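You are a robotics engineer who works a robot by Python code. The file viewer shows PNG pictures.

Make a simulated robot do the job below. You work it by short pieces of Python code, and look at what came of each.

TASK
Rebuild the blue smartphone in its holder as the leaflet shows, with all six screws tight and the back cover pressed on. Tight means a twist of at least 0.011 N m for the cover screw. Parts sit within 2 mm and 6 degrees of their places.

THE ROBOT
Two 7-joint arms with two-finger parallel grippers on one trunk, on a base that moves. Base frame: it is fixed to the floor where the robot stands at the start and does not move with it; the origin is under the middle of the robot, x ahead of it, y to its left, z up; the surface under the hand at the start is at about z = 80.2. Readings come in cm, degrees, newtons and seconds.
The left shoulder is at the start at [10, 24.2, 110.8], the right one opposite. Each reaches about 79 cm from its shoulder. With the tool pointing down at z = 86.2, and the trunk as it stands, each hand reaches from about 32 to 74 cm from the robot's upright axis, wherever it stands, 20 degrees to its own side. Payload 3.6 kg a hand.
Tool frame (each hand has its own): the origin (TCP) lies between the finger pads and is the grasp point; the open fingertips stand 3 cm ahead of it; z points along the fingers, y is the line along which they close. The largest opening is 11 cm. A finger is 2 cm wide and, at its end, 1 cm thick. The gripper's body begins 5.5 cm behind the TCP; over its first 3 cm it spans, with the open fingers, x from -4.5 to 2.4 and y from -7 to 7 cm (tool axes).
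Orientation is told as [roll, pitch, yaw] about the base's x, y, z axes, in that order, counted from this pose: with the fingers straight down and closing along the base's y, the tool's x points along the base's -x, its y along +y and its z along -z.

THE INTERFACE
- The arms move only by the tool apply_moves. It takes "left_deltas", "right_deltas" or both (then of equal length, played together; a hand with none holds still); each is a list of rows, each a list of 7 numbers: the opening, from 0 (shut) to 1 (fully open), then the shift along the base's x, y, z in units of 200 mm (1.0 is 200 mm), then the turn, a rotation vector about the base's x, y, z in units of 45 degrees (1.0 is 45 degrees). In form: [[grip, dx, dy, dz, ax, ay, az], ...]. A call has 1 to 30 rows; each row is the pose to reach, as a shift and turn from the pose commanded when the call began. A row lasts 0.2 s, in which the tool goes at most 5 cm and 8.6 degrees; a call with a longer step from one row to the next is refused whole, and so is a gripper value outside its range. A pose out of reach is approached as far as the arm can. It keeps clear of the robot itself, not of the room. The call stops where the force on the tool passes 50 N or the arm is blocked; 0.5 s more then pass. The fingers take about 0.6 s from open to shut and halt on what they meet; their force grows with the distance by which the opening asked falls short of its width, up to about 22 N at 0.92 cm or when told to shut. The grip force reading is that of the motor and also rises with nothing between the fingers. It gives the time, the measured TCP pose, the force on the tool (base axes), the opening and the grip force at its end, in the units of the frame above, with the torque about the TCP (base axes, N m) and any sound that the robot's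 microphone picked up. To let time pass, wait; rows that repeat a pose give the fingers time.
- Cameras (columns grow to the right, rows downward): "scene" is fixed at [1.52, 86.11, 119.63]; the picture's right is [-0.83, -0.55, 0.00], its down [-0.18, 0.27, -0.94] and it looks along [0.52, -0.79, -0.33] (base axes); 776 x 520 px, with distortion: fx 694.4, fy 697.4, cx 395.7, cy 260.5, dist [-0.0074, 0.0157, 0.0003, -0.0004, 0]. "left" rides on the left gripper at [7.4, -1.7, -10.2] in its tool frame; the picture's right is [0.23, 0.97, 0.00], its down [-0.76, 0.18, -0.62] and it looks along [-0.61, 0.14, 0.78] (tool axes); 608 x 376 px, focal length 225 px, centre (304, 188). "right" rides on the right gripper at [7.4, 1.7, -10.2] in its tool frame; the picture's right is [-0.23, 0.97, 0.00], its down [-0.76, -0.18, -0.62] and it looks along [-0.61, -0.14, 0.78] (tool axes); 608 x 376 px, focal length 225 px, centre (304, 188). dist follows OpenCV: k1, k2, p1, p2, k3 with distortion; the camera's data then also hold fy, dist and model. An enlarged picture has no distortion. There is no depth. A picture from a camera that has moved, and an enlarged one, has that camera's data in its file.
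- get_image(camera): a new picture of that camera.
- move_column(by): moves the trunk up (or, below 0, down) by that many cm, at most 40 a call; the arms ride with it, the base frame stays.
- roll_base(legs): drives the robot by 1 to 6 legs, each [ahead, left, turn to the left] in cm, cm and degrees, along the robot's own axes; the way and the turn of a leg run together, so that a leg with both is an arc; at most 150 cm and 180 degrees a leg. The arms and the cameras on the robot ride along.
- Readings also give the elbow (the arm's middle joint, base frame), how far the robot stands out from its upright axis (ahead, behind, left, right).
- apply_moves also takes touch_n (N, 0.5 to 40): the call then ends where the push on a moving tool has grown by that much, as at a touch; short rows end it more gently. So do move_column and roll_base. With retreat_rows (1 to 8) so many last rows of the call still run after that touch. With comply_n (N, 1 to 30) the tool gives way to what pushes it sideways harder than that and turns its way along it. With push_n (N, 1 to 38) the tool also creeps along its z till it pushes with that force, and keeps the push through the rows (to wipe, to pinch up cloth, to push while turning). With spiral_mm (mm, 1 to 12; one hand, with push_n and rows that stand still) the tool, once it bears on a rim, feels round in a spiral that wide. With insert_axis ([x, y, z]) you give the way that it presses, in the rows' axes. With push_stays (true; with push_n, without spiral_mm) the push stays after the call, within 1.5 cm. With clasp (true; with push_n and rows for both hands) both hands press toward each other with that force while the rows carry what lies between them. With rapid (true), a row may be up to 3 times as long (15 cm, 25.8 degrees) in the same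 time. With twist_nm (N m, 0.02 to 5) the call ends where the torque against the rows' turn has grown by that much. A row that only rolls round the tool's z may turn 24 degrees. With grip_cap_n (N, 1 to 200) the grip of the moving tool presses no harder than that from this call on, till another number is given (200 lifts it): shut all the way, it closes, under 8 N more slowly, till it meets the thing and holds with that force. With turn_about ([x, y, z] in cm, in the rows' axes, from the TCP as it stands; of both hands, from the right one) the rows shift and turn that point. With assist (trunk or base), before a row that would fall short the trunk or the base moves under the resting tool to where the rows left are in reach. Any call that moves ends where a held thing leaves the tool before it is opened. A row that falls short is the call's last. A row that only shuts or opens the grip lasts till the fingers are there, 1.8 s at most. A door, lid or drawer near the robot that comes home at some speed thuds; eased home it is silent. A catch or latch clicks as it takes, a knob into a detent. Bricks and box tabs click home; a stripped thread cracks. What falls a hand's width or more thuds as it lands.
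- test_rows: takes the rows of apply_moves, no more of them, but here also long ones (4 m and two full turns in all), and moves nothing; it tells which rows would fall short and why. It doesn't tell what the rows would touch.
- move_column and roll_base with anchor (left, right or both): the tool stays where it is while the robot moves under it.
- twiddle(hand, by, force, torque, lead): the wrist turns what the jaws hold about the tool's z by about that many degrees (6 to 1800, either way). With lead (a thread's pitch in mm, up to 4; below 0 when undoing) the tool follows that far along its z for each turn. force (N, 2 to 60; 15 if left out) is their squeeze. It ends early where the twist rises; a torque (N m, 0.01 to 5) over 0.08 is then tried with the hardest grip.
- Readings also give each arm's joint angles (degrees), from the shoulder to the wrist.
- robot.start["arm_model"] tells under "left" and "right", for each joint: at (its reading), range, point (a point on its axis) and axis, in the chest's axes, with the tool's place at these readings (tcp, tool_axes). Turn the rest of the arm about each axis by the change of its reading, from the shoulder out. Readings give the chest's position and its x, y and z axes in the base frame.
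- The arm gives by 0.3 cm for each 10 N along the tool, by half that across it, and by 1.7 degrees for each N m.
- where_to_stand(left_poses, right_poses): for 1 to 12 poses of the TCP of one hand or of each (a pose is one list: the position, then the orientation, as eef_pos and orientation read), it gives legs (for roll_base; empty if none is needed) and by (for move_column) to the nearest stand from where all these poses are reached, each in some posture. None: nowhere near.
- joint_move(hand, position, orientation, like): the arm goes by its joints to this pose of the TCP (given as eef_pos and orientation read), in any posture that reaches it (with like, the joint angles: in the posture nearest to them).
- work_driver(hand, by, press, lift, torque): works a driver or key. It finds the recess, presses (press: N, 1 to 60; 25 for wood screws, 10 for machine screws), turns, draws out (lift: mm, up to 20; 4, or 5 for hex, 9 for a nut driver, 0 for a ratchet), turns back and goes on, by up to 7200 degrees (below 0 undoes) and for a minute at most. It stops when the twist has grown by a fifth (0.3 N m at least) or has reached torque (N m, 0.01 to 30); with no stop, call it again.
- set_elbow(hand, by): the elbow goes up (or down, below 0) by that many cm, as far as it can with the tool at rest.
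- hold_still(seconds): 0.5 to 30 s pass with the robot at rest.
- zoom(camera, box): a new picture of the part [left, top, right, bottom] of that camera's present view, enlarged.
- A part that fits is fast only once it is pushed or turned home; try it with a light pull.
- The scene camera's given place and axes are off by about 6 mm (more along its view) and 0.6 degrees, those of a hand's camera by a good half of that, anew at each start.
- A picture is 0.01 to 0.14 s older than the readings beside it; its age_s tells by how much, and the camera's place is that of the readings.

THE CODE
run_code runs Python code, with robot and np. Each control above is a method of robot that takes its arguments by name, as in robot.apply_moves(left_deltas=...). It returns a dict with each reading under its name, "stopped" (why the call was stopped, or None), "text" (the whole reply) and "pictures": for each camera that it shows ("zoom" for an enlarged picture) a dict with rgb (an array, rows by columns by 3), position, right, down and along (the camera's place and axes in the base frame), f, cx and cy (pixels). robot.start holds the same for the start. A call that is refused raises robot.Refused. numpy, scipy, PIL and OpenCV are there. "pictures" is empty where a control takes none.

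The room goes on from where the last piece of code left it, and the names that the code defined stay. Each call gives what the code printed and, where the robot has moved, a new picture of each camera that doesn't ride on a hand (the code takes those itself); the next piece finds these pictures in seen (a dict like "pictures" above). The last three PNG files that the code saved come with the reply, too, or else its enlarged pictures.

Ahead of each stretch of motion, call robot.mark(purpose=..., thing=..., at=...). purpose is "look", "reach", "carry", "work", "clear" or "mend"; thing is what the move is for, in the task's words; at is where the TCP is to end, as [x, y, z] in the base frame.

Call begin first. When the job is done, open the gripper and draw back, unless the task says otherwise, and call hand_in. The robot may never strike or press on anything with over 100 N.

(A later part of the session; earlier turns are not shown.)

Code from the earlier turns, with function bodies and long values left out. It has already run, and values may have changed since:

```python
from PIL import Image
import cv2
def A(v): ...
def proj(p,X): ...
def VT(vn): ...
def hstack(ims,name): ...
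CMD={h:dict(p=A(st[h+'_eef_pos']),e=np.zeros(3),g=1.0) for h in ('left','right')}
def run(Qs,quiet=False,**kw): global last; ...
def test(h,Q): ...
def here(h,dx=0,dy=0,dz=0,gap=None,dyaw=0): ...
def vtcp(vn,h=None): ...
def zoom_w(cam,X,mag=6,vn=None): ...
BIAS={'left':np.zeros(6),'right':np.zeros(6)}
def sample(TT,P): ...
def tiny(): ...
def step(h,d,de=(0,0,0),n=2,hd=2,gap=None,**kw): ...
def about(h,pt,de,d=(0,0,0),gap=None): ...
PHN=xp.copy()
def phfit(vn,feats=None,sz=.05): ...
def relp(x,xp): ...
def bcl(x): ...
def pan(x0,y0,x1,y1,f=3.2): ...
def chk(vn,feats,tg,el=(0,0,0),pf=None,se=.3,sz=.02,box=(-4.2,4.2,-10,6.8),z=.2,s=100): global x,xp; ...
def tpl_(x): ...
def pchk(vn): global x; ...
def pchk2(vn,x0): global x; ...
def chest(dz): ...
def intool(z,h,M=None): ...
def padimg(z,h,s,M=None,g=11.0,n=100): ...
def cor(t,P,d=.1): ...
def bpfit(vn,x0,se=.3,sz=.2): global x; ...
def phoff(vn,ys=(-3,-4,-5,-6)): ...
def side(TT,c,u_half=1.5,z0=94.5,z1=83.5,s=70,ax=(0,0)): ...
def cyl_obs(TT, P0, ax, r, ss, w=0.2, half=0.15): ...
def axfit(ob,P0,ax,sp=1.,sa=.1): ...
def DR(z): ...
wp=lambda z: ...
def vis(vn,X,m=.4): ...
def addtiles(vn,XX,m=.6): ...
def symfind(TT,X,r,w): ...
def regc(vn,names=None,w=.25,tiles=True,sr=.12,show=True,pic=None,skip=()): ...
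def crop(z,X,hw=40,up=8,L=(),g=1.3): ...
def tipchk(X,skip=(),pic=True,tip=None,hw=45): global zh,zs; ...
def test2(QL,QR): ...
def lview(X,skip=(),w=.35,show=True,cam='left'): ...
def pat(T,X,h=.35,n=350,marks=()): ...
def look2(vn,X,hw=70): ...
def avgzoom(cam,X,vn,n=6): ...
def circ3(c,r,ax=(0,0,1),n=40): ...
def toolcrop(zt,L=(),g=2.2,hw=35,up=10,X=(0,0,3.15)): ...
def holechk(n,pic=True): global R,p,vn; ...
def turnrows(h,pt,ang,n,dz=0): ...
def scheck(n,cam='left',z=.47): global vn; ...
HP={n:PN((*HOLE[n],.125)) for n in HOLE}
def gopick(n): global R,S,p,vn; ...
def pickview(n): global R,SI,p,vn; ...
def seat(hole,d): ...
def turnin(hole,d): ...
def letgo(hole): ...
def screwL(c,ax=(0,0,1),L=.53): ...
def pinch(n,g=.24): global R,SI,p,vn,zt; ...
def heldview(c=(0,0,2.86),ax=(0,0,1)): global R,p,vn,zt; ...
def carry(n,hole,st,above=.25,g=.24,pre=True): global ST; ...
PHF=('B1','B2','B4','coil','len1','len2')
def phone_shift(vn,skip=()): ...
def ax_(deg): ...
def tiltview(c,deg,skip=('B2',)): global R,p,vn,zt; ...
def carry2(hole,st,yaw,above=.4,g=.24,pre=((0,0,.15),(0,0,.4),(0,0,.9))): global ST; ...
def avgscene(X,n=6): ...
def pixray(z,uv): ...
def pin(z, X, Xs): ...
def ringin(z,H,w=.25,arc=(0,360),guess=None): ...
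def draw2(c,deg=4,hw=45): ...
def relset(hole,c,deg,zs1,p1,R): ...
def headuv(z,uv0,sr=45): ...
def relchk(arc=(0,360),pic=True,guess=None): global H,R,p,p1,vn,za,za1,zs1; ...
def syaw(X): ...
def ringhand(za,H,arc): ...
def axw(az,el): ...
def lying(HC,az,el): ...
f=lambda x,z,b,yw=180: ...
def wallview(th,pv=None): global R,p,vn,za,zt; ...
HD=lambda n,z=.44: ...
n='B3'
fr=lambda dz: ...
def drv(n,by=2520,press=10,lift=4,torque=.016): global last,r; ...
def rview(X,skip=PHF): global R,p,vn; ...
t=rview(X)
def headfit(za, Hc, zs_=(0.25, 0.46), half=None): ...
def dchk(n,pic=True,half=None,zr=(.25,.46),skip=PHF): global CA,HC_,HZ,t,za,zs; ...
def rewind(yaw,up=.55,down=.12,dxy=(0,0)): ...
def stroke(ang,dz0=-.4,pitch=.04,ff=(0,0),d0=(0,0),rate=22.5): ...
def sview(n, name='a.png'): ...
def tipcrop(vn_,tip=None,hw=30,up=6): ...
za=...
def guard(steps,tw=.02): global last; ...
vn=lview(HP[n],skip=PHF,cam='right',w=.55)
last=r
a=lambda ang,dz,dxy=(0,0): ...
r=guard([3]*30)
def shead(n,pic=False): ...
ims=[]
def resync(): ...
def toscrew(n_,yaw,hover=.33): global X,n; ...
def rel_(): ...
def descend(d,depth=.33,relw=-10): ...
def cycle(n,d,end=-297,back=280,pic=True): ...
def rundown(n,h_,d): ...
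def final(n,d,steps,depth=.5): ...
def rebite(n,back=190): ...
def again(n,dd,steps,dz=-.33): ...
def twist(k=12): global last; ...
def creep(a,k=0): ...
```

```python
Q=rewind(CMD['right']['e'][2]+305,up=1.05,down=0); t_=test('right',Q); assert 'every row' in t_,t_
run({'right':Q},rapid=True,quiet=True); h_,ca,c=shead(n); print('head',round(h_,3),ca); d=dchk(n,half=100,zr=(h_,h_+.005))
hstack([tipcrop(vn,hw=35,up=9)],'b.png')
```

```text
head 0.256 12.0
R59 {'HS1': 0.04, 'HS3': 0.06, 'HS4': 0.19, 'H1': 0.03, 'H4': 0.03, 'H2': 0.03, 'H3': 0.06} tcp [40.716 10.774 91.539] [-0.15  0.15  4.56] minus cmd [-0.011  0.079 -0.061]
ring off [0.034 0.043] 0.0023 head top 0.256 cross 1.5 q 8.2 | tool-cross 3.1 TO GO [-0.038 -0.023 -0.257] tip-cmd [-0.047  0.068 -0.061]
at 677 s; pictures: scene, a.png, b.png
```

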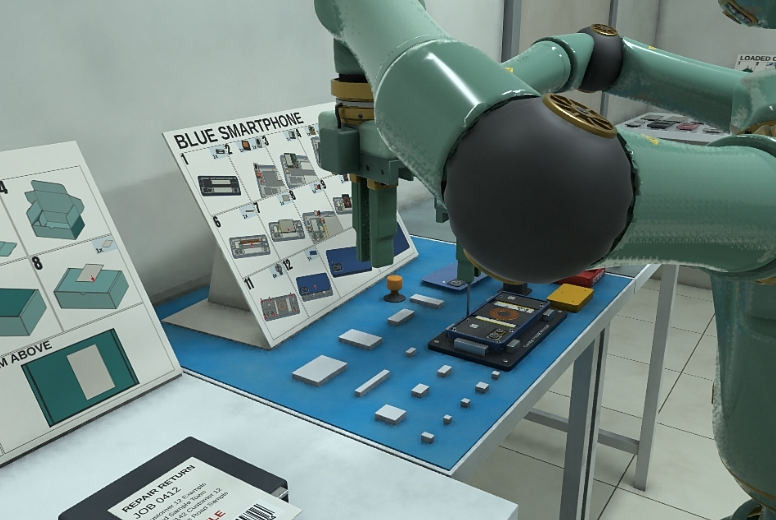

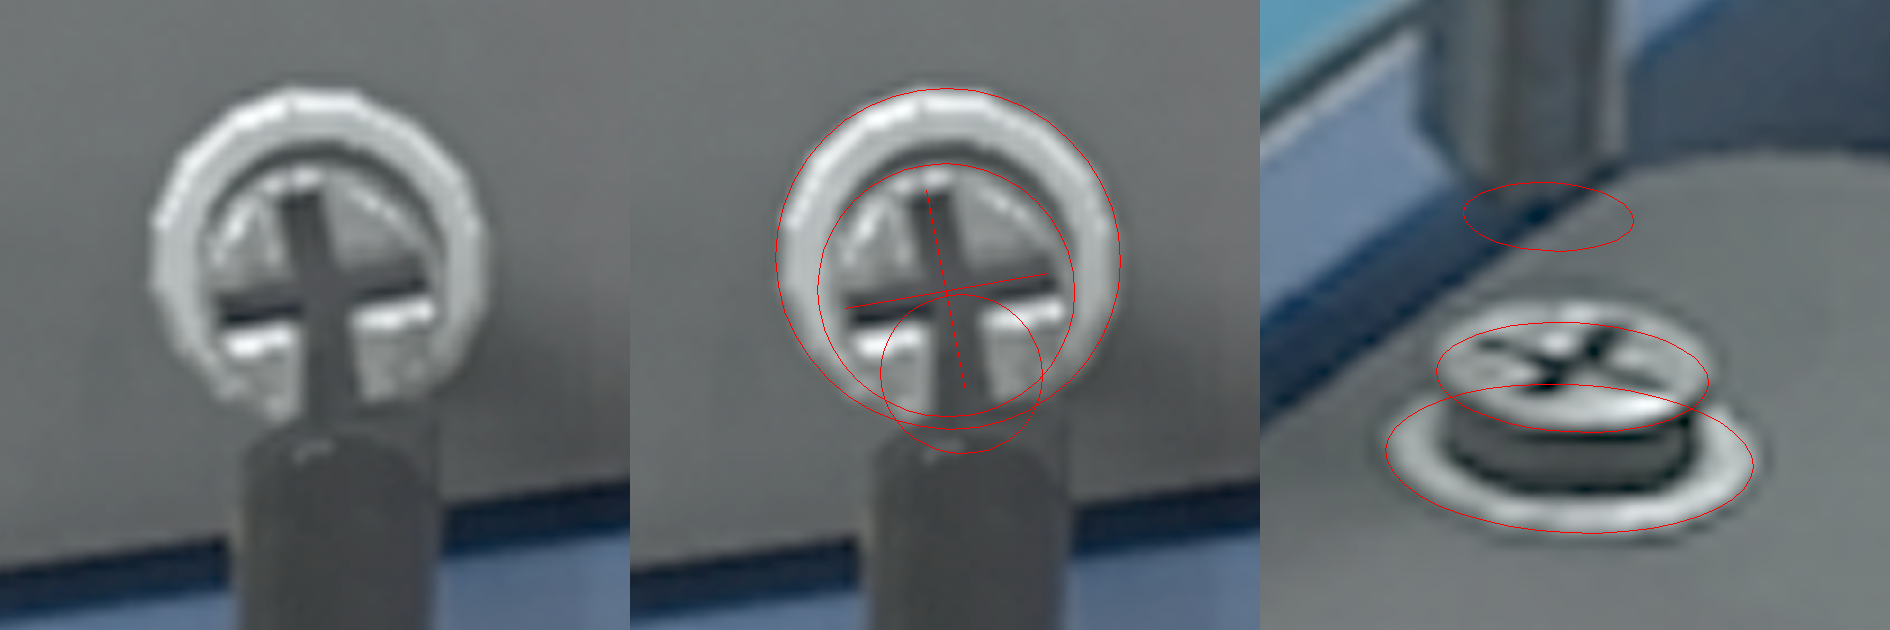

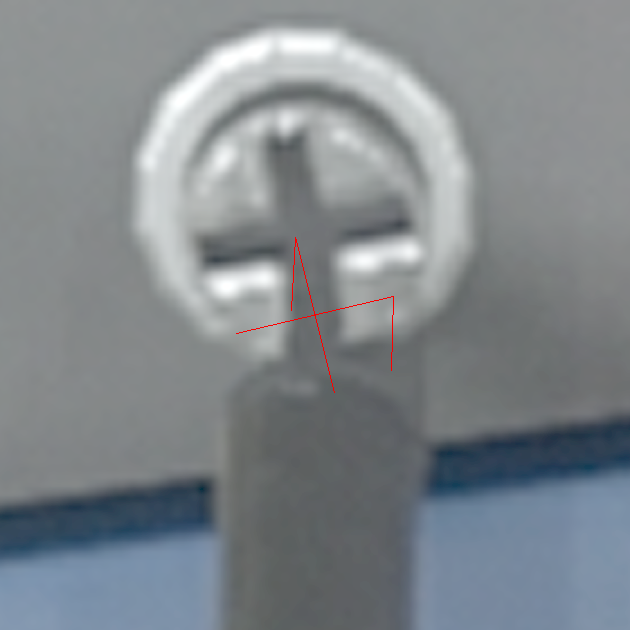

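```python
TIP=A([-.01,0,8.57]); step('right',(-.085,-.025,.03),n=1,hd=1,quiet=True)
def drv(n,by=360,press=10,lift=4,torque=.016):
    global last,r
    t0=last['time_s']; r=robot.work_driver(hand='right',by=by,press=press,lift=lift,torque=torque); last=r
    print('dt',round(r['time_s']-t0,1),r['right_eef_pos'],r['right_orientation'],r['right_force'],r['right_finger_gap'],r['right_joint angles'][6]); print(r['text'][r['text'].find('chest axes'):].split('\n',1)[1])
    y=-129-r['right_joint angles'][6]; y=r['right_orientation'][2]+360*np.round((y-r['right_orientation'][2])/360)
    CMD['right'].update(p=A(r['right_eef_pos']),e=A([*r['right_orientation'][:2],y]))
    h_,ca,c=shead(n); print('head',round(h_,3)); return dchk(n,half=75,zr=(h_,h_+.005))
dd=drv('B2')
```

```text
dt 63.4 [40.79, 10.8, 91.1] [-0.2, 0.2, 177.6] [0.3, -0.2, 1.3] 1.3 59.6
turned: 4.0
stopped: the twist has grown
head 0.24
R60 {'HS1': 0.1, 'HS3': 0.22, 'HS4': 0.18, 'H1': 0.08, 'H4': 0.12, 'H2': 0.03, 'H3': 0.04, 'H6': 0.09} tcp [40.682 10.7   91.105] [-2.0000e-02  9.0000e-02  1.7748e+02] minus cmd [-0.108 -0.1    0.005]
ring off [-0.003  0.021] 0.0021 head top 0.24 cross 6.0 q 5.5 | tool-cross -8.5 TO GO [-0.115 -0.002  0.111] tip-cmd [-0.126 -0.126  0.005]
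at 741 s; pictures: scene, a.png
```

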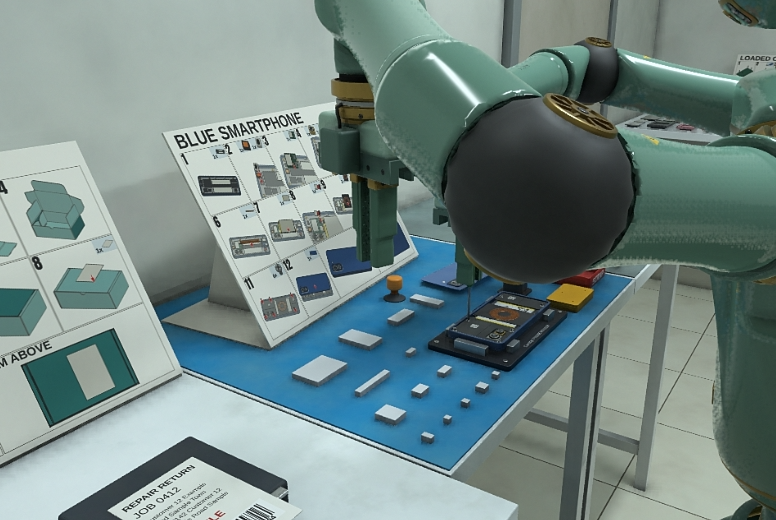

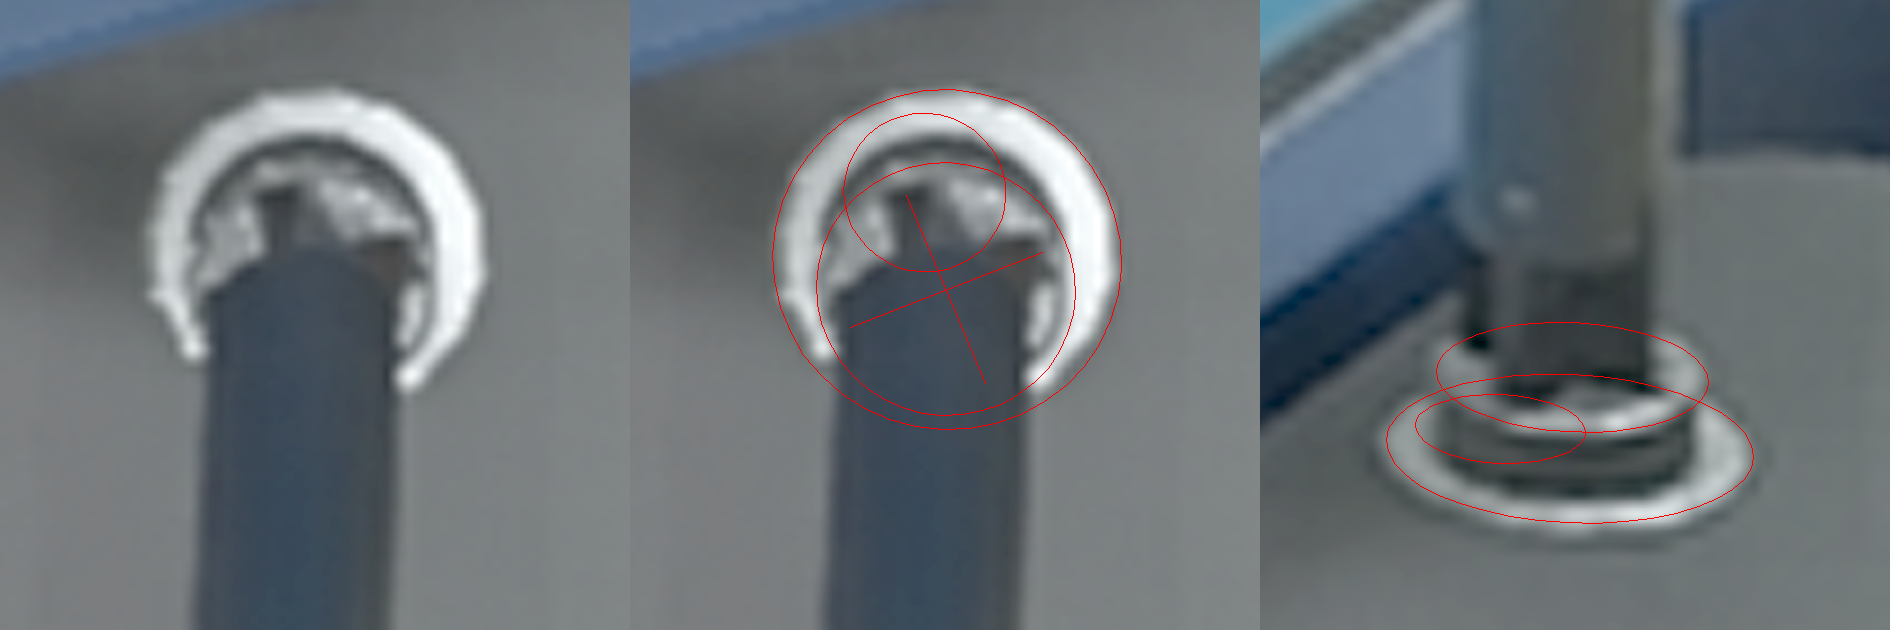

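```python
hstack([tipcrop(vn,hw=35,up=9)],'b.png'); TIP=A([-.04,0,8.55])
run({'right':A([here('right',0,0,-.2)]+[here('right',0,0,-.3)]*3)},quiet=True); print(last['right_mean force'])
r=guard([1.5]+[3]*29)
if r['stopped']: resync()
vn=lview(HP[n],skip=PHF,cam='right',w=.55,show=False); hstack(sview(n)[:1]+[tipcrop(vn,hw=35,up=9)],'a.png')
```

```text
[-0.54, -0.38, 8.99]
turned 40.6 of 88.5 | stopped: stopped in row 16 (right hand): the torque grew by the amount asked; the commanded pose is now the measured one | F [-0.4, -0.9, 2.9] T [0.02, 0.01, 0.02] None t 746.9 [40.79, 10.77, 91.1]
at 747 s; pictures: scene, b.png, a.png
```

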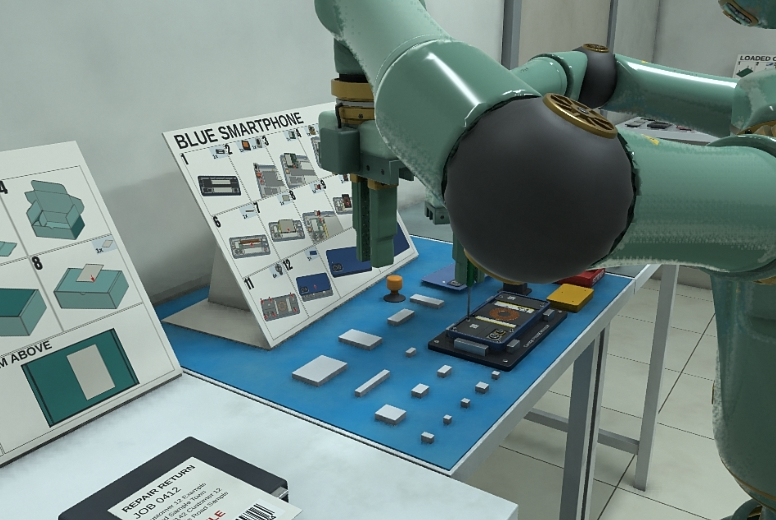

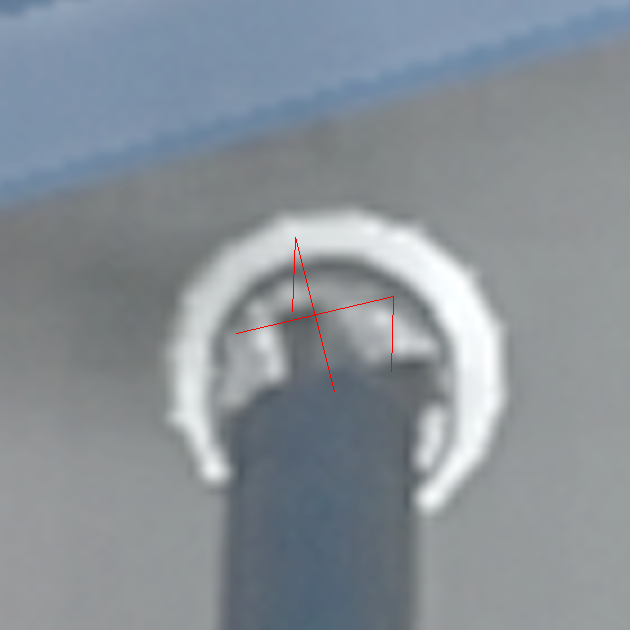

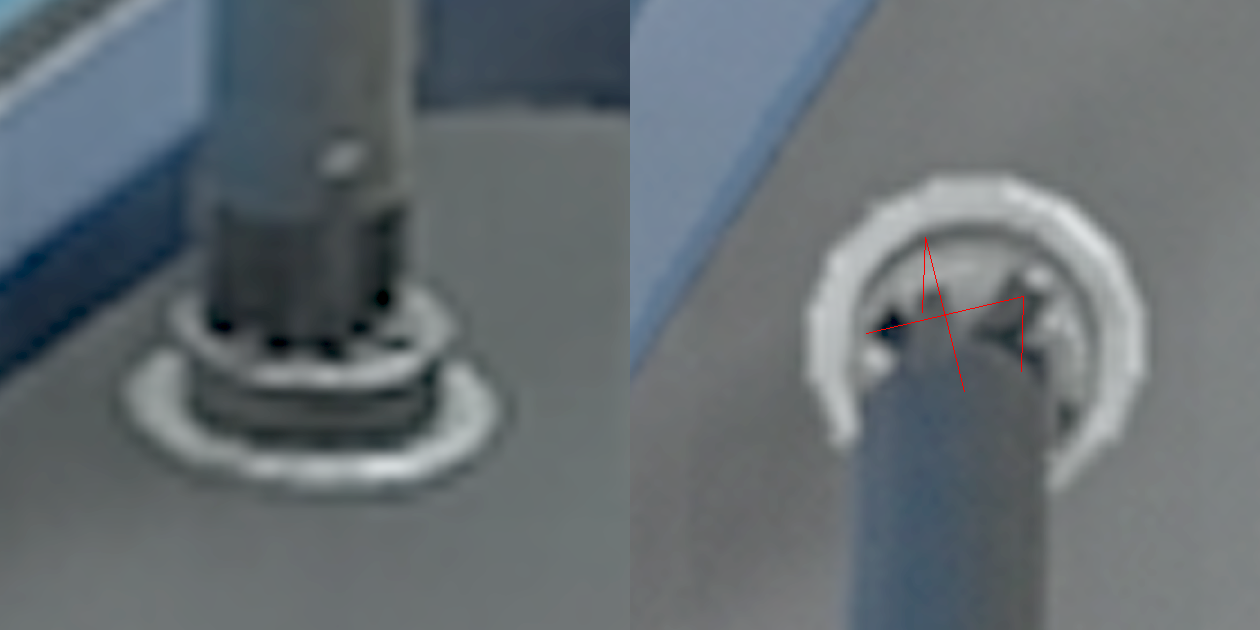

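```python
twist(40); tiny()
```

```text
twist [ 0.02  0.03 -0.02 -0.02  0.01  0.02 -0.02  0.01  0.02 -0.01 -0.01 -0.02
 -0.04  0.01  0.   -0.01 -0.05 -0.02  0.01  0.03 -0.02 -0.02 -0.03 -0.04
  0.02 -0.03  0.02  0.01 -0.01  0.01  0.02  0.01 -0.01  0.03  0.01  0.02
 -0.03 -0.05 -0.04 -0.04] mean [-0.0055  0.031  -0.0058] sd [0.021 0.015 0.024] F [-0.32 -0.11  2.36] t 767.3
at 767 s; pictures: scene, n.png
```

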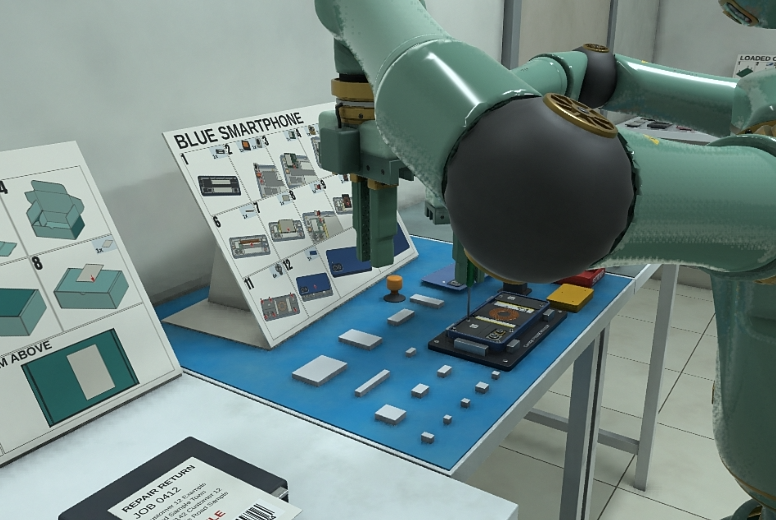

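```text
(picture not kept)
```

```python
run({'right':A([about('right',TIP,(0,0,7)),about('right',TIP,(0,0,12),(0,0,-.1)),about('right',TIP,(0,0,12),(0,0,-.24))])},quiet=True)
creep(6,30)
```

```text
yaw 142.7 [0.1, 0.4, 6.2] [-0.04, -0.03, -0.02] None
twist [ 0.    0.02  0.01 -0.02  0.   -0.04  0.02  0.01  0.01 -0.02  0.02  0.01
  0.    0.   -0.02  0.    0.01  0.01 -0.04 -0.01  0.05  0.03 -0.02  0.02
 -0.03  0.    0.01  0.02  0.01  0.01] mean [-0.0347  0.018   0.0023] sd [0.021 0.021 0.02 ] F [-0.12 -0.52  6.17] t 784.1
at 784 s; pictures: scene, a.png
```

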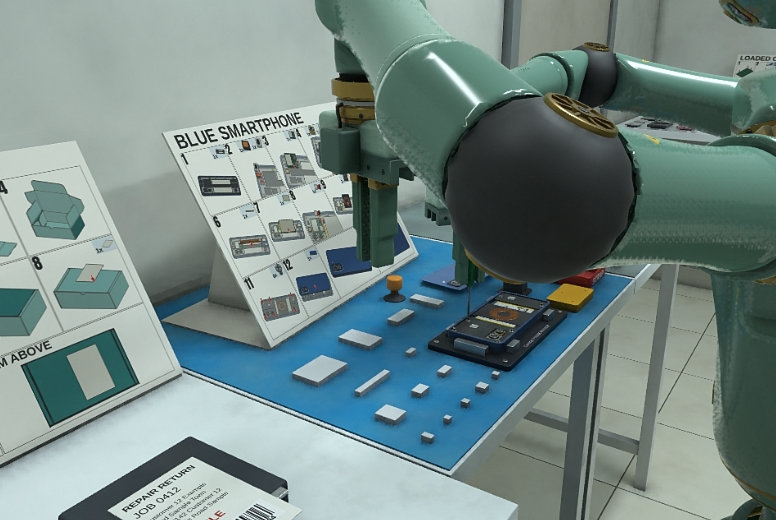

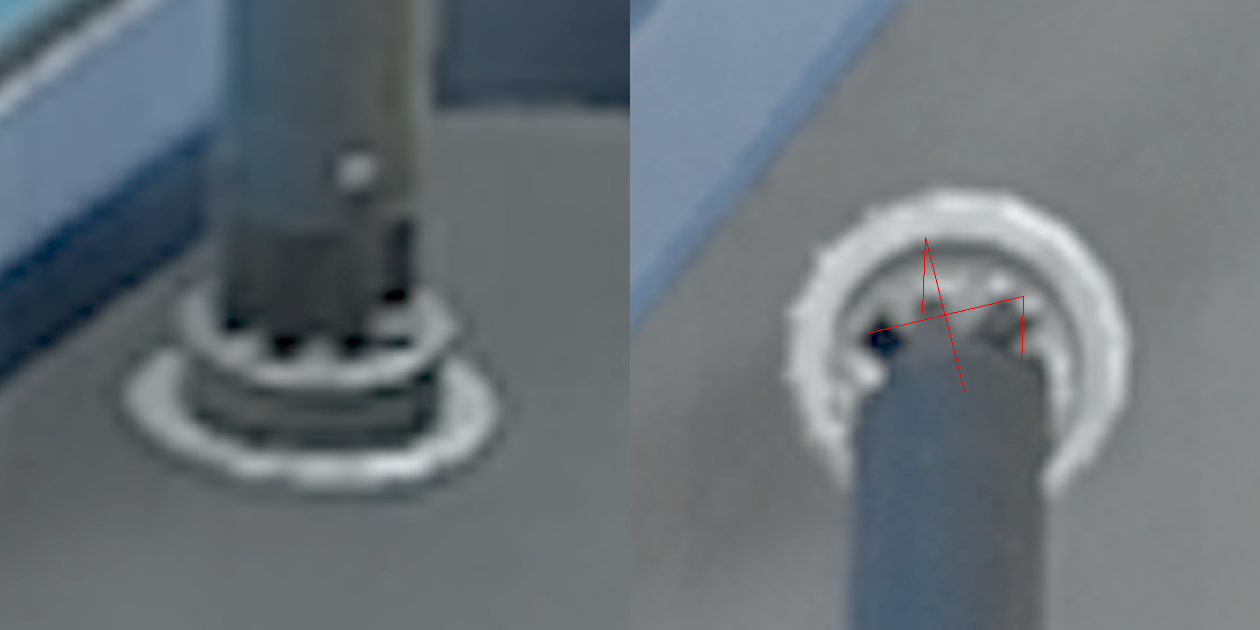

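```python
run({'right':A([here('right',0,0,-.25)]+[here('right',0,0,-.5)]*3)},quiet=True); print(last['right_mean force'])
r=guard([1.5]+[3]*29,tw=.03)
if r['stopped']: resync()
vn=lview(HP[n],skip=PHF,cam='right',w=.55,show=False); hstack(sview(n)[:1]+[tipcrop(vn,hw=35,up=9)],'a.png')
```

```text
[0.43, -0.21, 17.37]
turned 12.0 of 88.5 | stopped: stopped in row 6 (right hand): the torque grew by the amount asked; the commanded pose is now the measured one | F [-0.2, -0.1, 1.6] T [0.0, -0.04, 0.0] None t 787.0 [40.69, 10.79, 90.81]
R63 nothing found
at 787 s; pictures: scene, a.png
```

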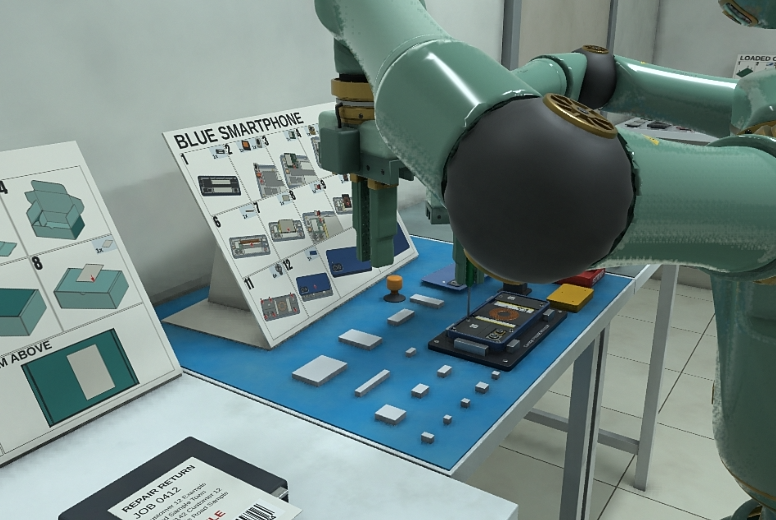

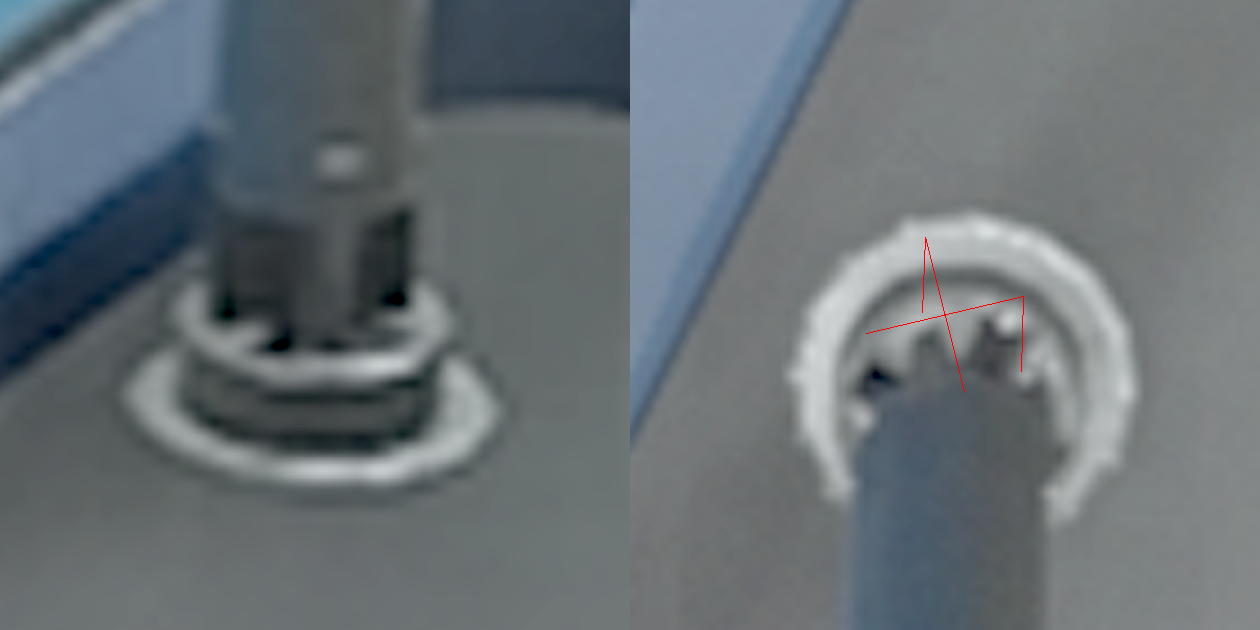

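```python
TIP=A([-.04,0,8.35]); BIAS['right']=A([.14,.0,.07,0,-.1,.2])
toscrew('B1',-45,hover=.36)
h_,ca,c=shead('B1'); print(h_,ca); d=dchk('B1',half=100,zr=(.41,.415)); hstack([tipcrop(vn,hw=35,up=9)],'b.png')
```

```text
17 14.230769230769255
t 790.5 stop=None | right p[40.9, 14.41, 91.5] o[-0.2, -0.1, -44.8] F[0.0, 1.0, -0.8] gap 1.3 gf 22.2 right joints allow a turn about the tool's z of: [260.0, -90.0]
0.39071224705246943 48.0
R64 {'HS1': 0.13, 'HS2': 0.08, 'HS3': 0.14, 'HS4': 0.1, 'H1': 0.06, 'H4': 0.02, 'H2': 0.02, 'H3': 0.04, 'H6': 0.06} tcp [40.794 14.361 91.569] [ -0.15  -0.19 -44.79] minus cmd [ 0.066 -0.097 -0.027]
ring off [0.044 0.067] 0.0013 head top 0.41 cross 66.0 q 9.1 | tool-cross -20.8 TO GO [-0.196  0.2   -0.403] tip-cmd [ 0.06  -0.123 -0.027]
at 791 s; pictures: scene, a.png, b.png
```

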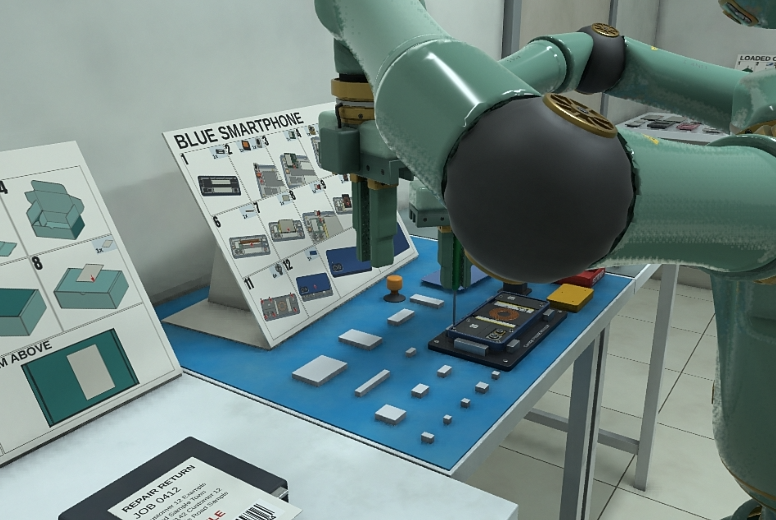

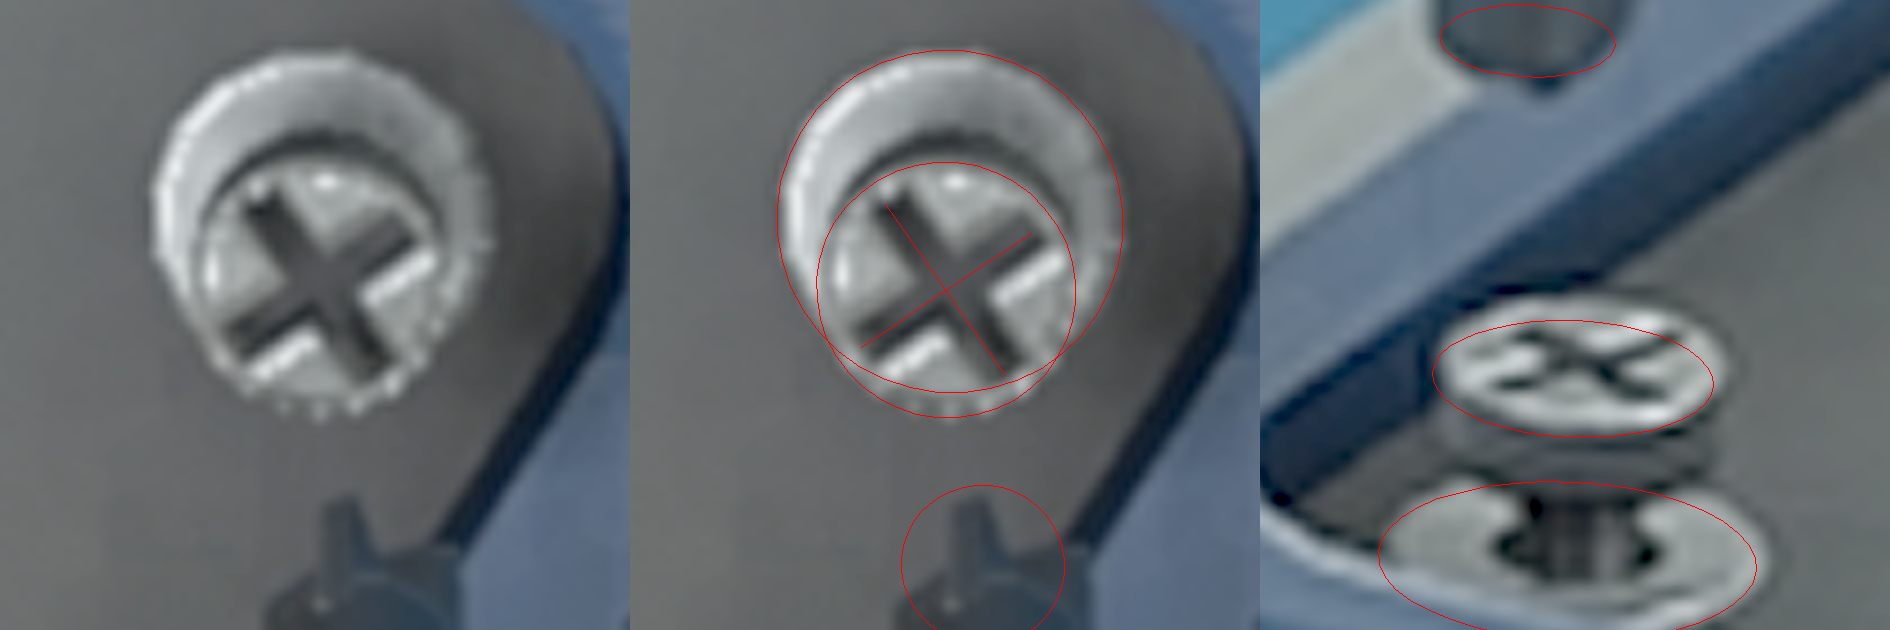

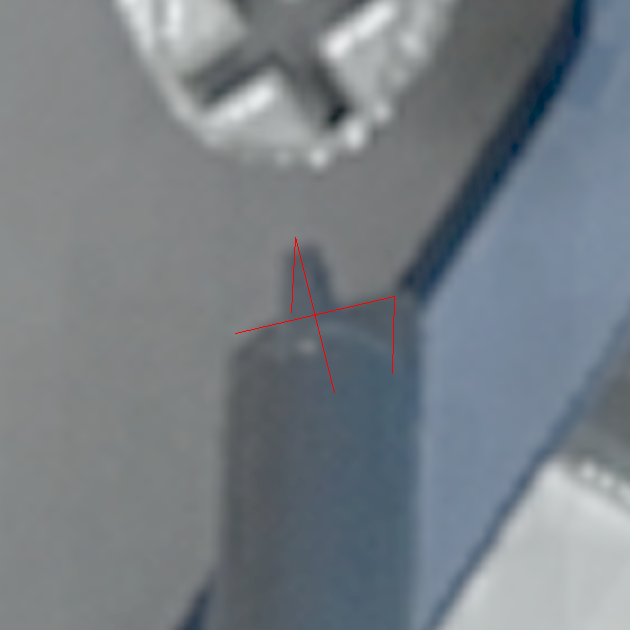

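```python
TIP=A([-.07,0,8.37]); p,R=vtcp(vn); d=A([HC_[0],HC_[1],PHN[2]+.41])-(p+R@TIP); de=-10-rel_()
run({'right':A([about('right',TIP,(0,0,de*f),A([d[0]*.9,d[1]*.9,-.08])*f) for f in (.6,1,1)])},quiet=True,rapid=True)
HB={'B1':.02,'B4':.02}
_shead=shead
def shead(n,pic=False):
    o=list(_shead(n,pic)); o[0]+=HB.get(n,0); return o
d=dchk('B1',half=100,zr=(.41,.415),pic=False)
def rundown(n,h_,d,k):
    for i in range(k):
        assert np.linalg.norm(d[:2])<.22 and abs(rel_()+10)<22 and -.6<d[2]<-.03,('check',d,rel_())
        h0=h_; h_,d=cycle(n,d)
        assert .012<h0-h_<.055,('no progress',h0,h_)
    return h_,d
h_,d=rundown('B1',.41,d,4)
```

```text
R65 {'HS1': 0.28, 'HS2': 0.63, 'H1': 0.28, 'H3': 0.09, 'H6': 0.1} tcp [40.61  14.567 91.449] [ -0.11  -0.07 -34.31] minus cmd [ 0.088 -0.078 -0.067]
ring off [0.051 0.082] 0.0014 head top 0.41 cross 67.5 q 7.9 | tool-cross -11.8 TO GO [-0.03   0.004 -0.263] tip-cmd [ 0.075 -0.09  -0.067]
stroke -265 F [-0.3, -0.1, 3.6] heard None None | head 0.387 t 798.5
R66 {'HS1': 0.06, 'HS3': 0.08, 'HS4': 0.12, 'H1': 0.05, 'H4': 0.06, 'H2': 0.05, 'H3': 0.07, 'H6': 0.07} tcp [40.516 14.54  91.575] [ -0.17  -0.07 -17.06] minus cmd [ 0.028 -0.086  0.002]
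ring off [0.022 0.061] 0.002 head top 0.387 cross 82.5 q 8.0 | tool-cross -9.6 TO GO [ 0.024 -0.002 -0.412] tip-cmd [ 0.017 -0.108  0.002]
stroke -280 F [-0.1, 0.8, 4.8] heard None None | head 0.384 t 805.7
R67 {'HS1': 0.06, 'HS3': 0.08, 'HS4': 0.11, 'H1': 0.05, 'H4': 0.06, 'H2': 0.07, 'H3': 0.07, 'H6': 0.07} tcp [40.496 14.543 91.504] [ -0.06  -0.2  -17.21] minus cmd [-0.011 -0.081  0.024]
ring off [0.013 0.064] 0.0018 head top 0.384 cross 72.0 q 7.9 | tool-cross 0.8 TO GO [ 0.012 -0.011 -0.345] tip-cmd [ 0.001 -0.093  0.024]
Traceback (most recent call last):
  File "code391", line 14, in <module>
    h_,d=rundown('B1',.41,d,4)
         ~~~~~~~^^^^^^^^^^^^^^
  File "code391", line 12, in rundown
    assert .012<h0-h_<.055,('no progress',h0,h_)
           ^^^^^^^^^^^^^^^
AssertionError: ('no progress', 0.3871292306413426, 0.383894614803304)
at 806 s; pictures: scene, a.png
```

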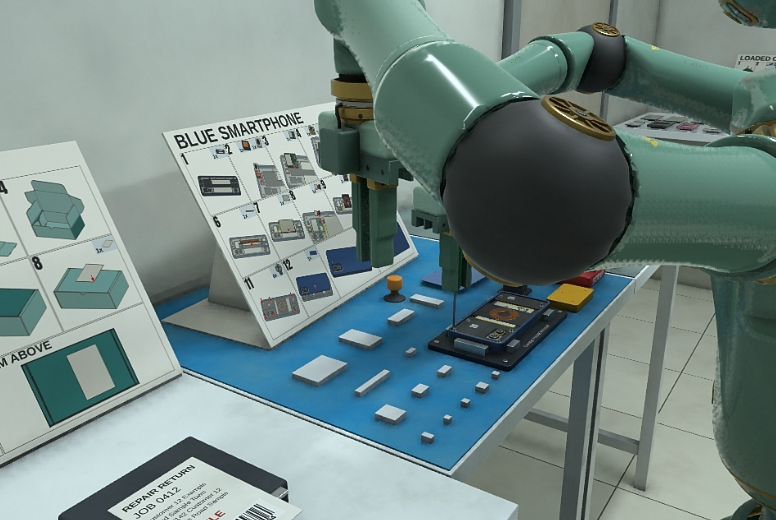

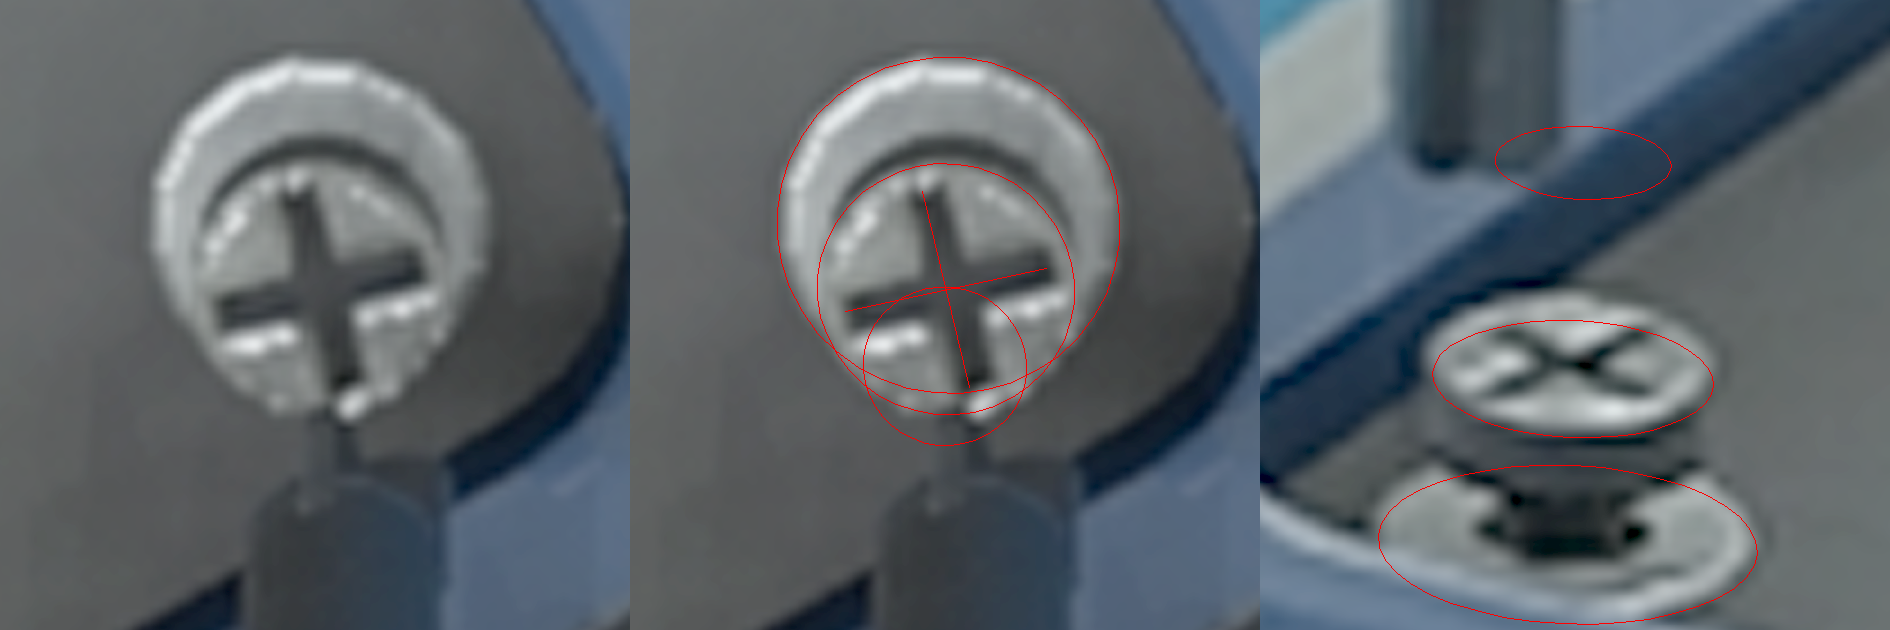

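```python
z=zoom_w('right',p+R@A([0,0,5.5]),vn=vn); print(z['rgb'].shape,z['f'])
r=robot.zoom(camera='right',box=[230,60,380,260])['pictures']['zoom']; Image.fromarray((255*(r['rgb']/255.)**(1/1.6)).astype(np.uint8)).save('a.png'); print(r['rgb'].shape)
hstack([tipcrop(v,hw=50,up=4) for v in ('R64','R65','R66','R67')],'b.png')
```

```text
(376, 608, 3) 1339.1
(376, 608, 3)
at 806 s; pictures: a.png, b.png
```

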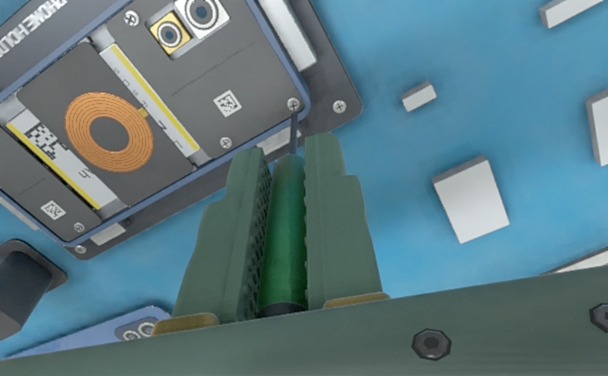

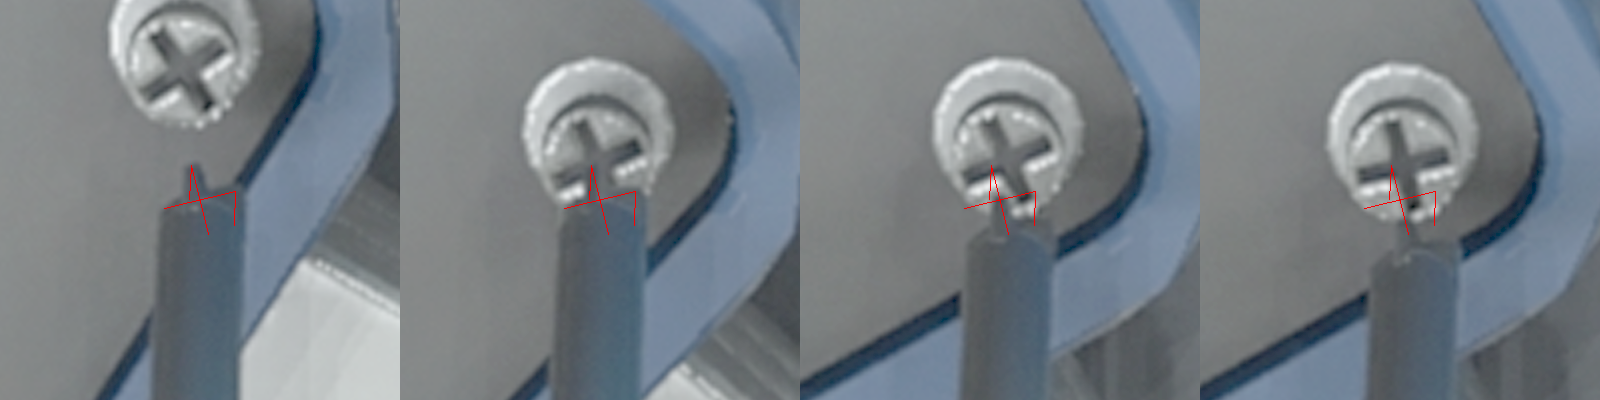

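```python
def toolview(vn_,tip):
    p_,R_=vtcp(vn_); Xw=p_+R_@A(tip); best=None
    for z in VT(vn_):
        uv=proj(z,Xw); hgt,wid=z['rgb'].shape[:2]; m=min(uv[0],uv[1],wid-uv[0],hgt-uv[1])
        if best is None or m>best[0]: best=(m,z)
    return best[1],p_,R_
def bitpatch(z,p_,R_,tip,h=.32,s=200):
    g=np.arange(-h,h,1/s); G=A(tip)+np.stack([-g[:,None]+0*g,0*g[:,None]+g,0*g[:,None]+0*g],-1); return sample([z],p_+G@R_.T)[0].mean(-1)
z,p_,R_=toolview('R64',(-.07,0,8.37)); B0=cv2.GaussianBlur(bitpatch(z,p_,R_,(-.07,0,8.37)).astype(np.float32),(0,0),1.2)
bg=np.median(B0[10:40,10:40]); fg=np.median(B0[75:100,55:75]); M0=(B0<(bg+fg)/2).astype(np.uint8); print(bg,fg)
M0[:,95:]=0; nl,lab=cv2.connectedComponents(M0); M0=(lab==lab[85,64]).astype(np.uint8)
sd=cv2.GaussianBlur(M0.astype(np.float32),(0,0),2); gy,gx=np.gradient(sd); cs=max(cv2.findContours(M0,cv2.RETR_EXTERNAL,cv2.CHAIN_APPROX_NONE)[0],key=len)[:,0]
BP=[];BN=[]
for u,v in cs:
    nn=-A([gx[v,u],gy[v,u]]); nn/=np.linalg.norm(nn)+1e-9
    if v<95 and u<90 and nn[1]<-.45: BP.append((u,v)); BN.append(nn)
BP=A(BP,float); BN=A(BN); print(len(BP))
def tipx(vn_,z=None,rng=(-.5,.3)):
    zz,p_,R_=toolview(vn_,TIP); z=z or zz; xs=np.arange(rng[0],rng[1],.005); f=lambda P:np.c_[.32-P[:,1]/200,P[:,0]/200-.32,0*P[:,0]]
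    S_=[]
    for sg in (4,-3):
        G=f(BP+sg*BN)[None]+np.c_[xs,0*xs,TIP[2]+0*xs][:,None]; S_.append(np.log(sample([z],p_+G@R_.T)[0].mean(-1)+10))
    G=f(BP-8*BN)[None]+np.c_[xs,0*xs,TIP[2]+0*xs][:,None]; I2=np.log(sample([z],p_+G@R_.T)[0].mean(-1)+10)
    sc=np.clip(S_[0]-S_[1],-.1,.3).mean(1)-1.0*np.std(S_[1],1)-.5*np.std(I2,1); i=sc.argmax(); return float(xs[i]),float(sc[i])
ims=[Image.fromarray(cv2.resize(np.dstack([np.clip(B0*3,0,255)]*2+[M0*200]).astype(np.uint8),(300,300)))]
for v in ('R64','R65','R66','R67','R59'):
    x_,q=tipx(v); print(v,round(x_,3),round(q,3)); ims.append(tipcrop(v,tip=(x_,0,TIP[2]),hw=30,up=5))
hstack(ims,'a.png')
```

```text
60.54265 28.366346
Traceback (most recent call last):
  File "code393", line 17, in <module>
    BP=A(BP,float); BN=A(BN); print(len(BP))
TypeError: A() takes 1 positional argument but 2 were given
at 806 s; pictures: none, as the robot has not moved
```

```python
BP=np.array(BP,float); BN=A(BN); print(len(BP))
def tipx(vn_,z=None,rng=(-.5,.3)):
    zz,p_,R_=toolview(vn_,TIP); z=z or zz; xs=np.arange(rng[0],rng[1],.005); f=lambda P:np.c_[.32-P[:,1]/200,P[:,0]/200-.32,0*P[:,0]]
    S_=[]
    for sg in (4,-3,-8):
        G=f(BP+sg*BN)[None]+np.c_[xs,0*xs,TIP[2]+0*xs][:,None]; S_.append(np.log(sample([z],p_+G@R_.T)[0].mean(-1)+10))
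    sc=np.clip(S_[0]-S_[1],-.1,.45).mean(1)-1.0*np.std(S_[1],1)-.5*np.std(S_[2],1); i=sc.argmax(); return float(xs[i]),float(sc[i])
ims=[Image.fromarray(cv2.resize(np.dstack([np.clip(B0*3,0,255)]*2+[M0*200]).astype(np.uint8),(300,300)))]
for v in ('R64','R65','R66','R67','R59'):
    x_,q=tipx(v); print(v,round(x_,3),round(q,3)); ims.append(tipcrop(v,tip=(x_,0,TIP[2]),hw=30,up=5))
hstack(ims,'a.png')
```

```text
54
R64 -0.075 0.318
R65 0.06 0.189
R66 -0.19 0.254
R67 -0.275 0.157
R59 0.04 0.135
at 806 s; pictures: a.png
```

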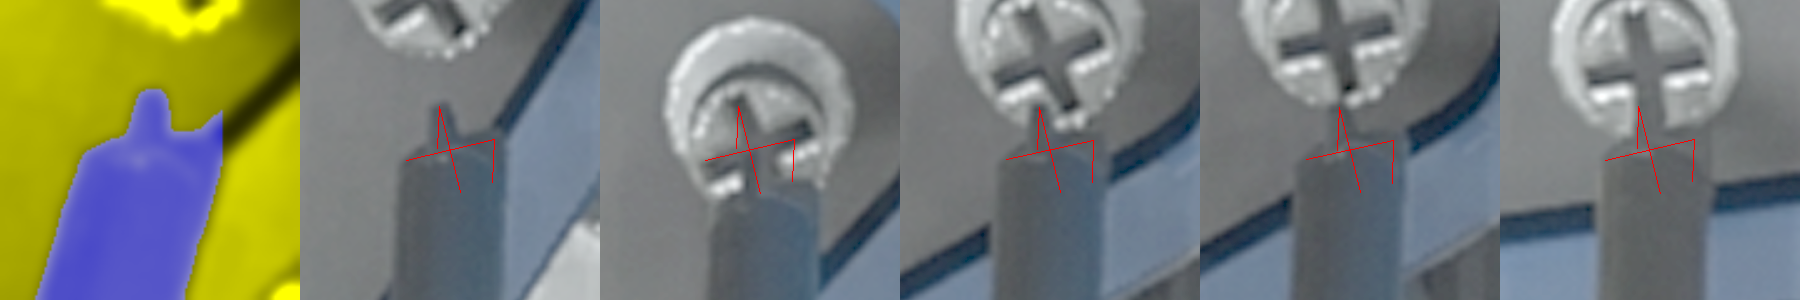

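```python
E0=cv2.erode(M0,np.ones((9,9),np.uint8)); vv,uu=np.nonzero(E0); m=(vv<105)&(uu<86)&(vv%3==0)&(uu%3==0); BI=np.c_[uu[m],vv[m]].astype(float)
def tipx(vn_,z=None,rng=(-.55,.35)):
    zz,p_,R_=toolview(vn_,TIP); z=z or zz; xs=np.arange(rng[0],rng[1],.005); f=lambda P:np.c_[.32-P[:,1]/200,P[:,0]/200-.32,0*P[:,0]]
    S_=[np.log(sample([z],p_+(f(P)[None]+np.c_[xs,0*xs,TIP[2]+0*xs][:,None])@R_.T)[0].mean(-1)+10) for P in (BP+4*BN,BP-3*BN,BI)]
    pen=np.maximum(np.percentile(S_[2],98,axis=1)-np.median(S_[2],1)-.3,0)
    sc=np.clip(S_[0]-S_[1],-.1,.45).mean(1)-1.0*np.std(S_[1],1)-pen; i=sc.argmax(); return float(xs[i])+.005,float(sc[i])
for v in ('R64','R65','R66','R67','R59','R43','R44','R45','R46','R47','R49','R36','R38'): print(v,np.round(tipx(v),3),end='; ')
_dchk=dchk
def dchk(n,pic=True,half=None,zr=(.25,.46),skip=PHF,track=True):
    global TIP,t
    d=_dchk(n,pic=False,half=half,zr=zr,skip=skip); top=t+d
    if track and half==100:
        x_,q=tipx(vn,za); print('   swing',round(x_,3),'q',round(q,2),end=' ')
        if q>.06: TIP=A([x_,0,TIP[2]])
        t=p+R@TIP; d=top-t; print('-> TO GO',np.round(d,3))
    if pic:
        zs=avgscene(HP[n],3); u=lambda a:A([np.cos(np.radians(a)),np.sin(np.radians(a)),0])
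        L=[circ3(HC_,.27),circ3(top,.2),circ3(t,.125),[top-.16*u(CA),top+.16*u(CA)],[top-.16*u(CA+90),top+.16*u(CA+90)]]; m=top+[0,0,.12]
        hstack([crop(za,m,hw=35,up=6,g=1.6),crop(za,m,hw=35,up=6,g=1.6,L=L),crop(zs,m,hw=21,up=10,g=1.8,L=L[:3])],'a.png')
    return d
print(); d=dchk('B1',half=100,zr=(.38,.385))
```

```text
R64 [-0.07   0.362]; R65 [-0.09   0.171]; R66 [-0.185  0.284]; R67 [-0.27   0.199]; R59 [0.05  0.165]; R43 [0.1   0.174]; R44 [0.095 0.109]; R45 [0.105 0.178]; R46 [0.05  0.074]; R47 [0.125 0.199]; R49 [0.15  0.207]; R36 [0.12  0.153]; R38 [0.185 0.084]; 
R68 {'HS1': 0.06, 'HS3': 0.08, 'HS4': 0.11, 'H1': 0.05, 'H4': 0.06, 'H2': 0.07, 'H3': 0.06, 'H6': 0.07} tcp [40.496 14.543 91.504] [ -0.06  -0.2  -17.21] minus cmd [-0.01  -0.081  0.024]
ring off [0.013 0.064] 0.0016 head top 0.38 cross 72.0 q 8.2 | tool-cross 0.8 TO GO [ 0.012 -0.011 -0.349] tip-cmd [ 0.001 -0.093  0.024]
   swing -0.275 q 0.14 -> TO GO [-0.184  0.049 -0.349]
at 806 s; pictures: a.png
```

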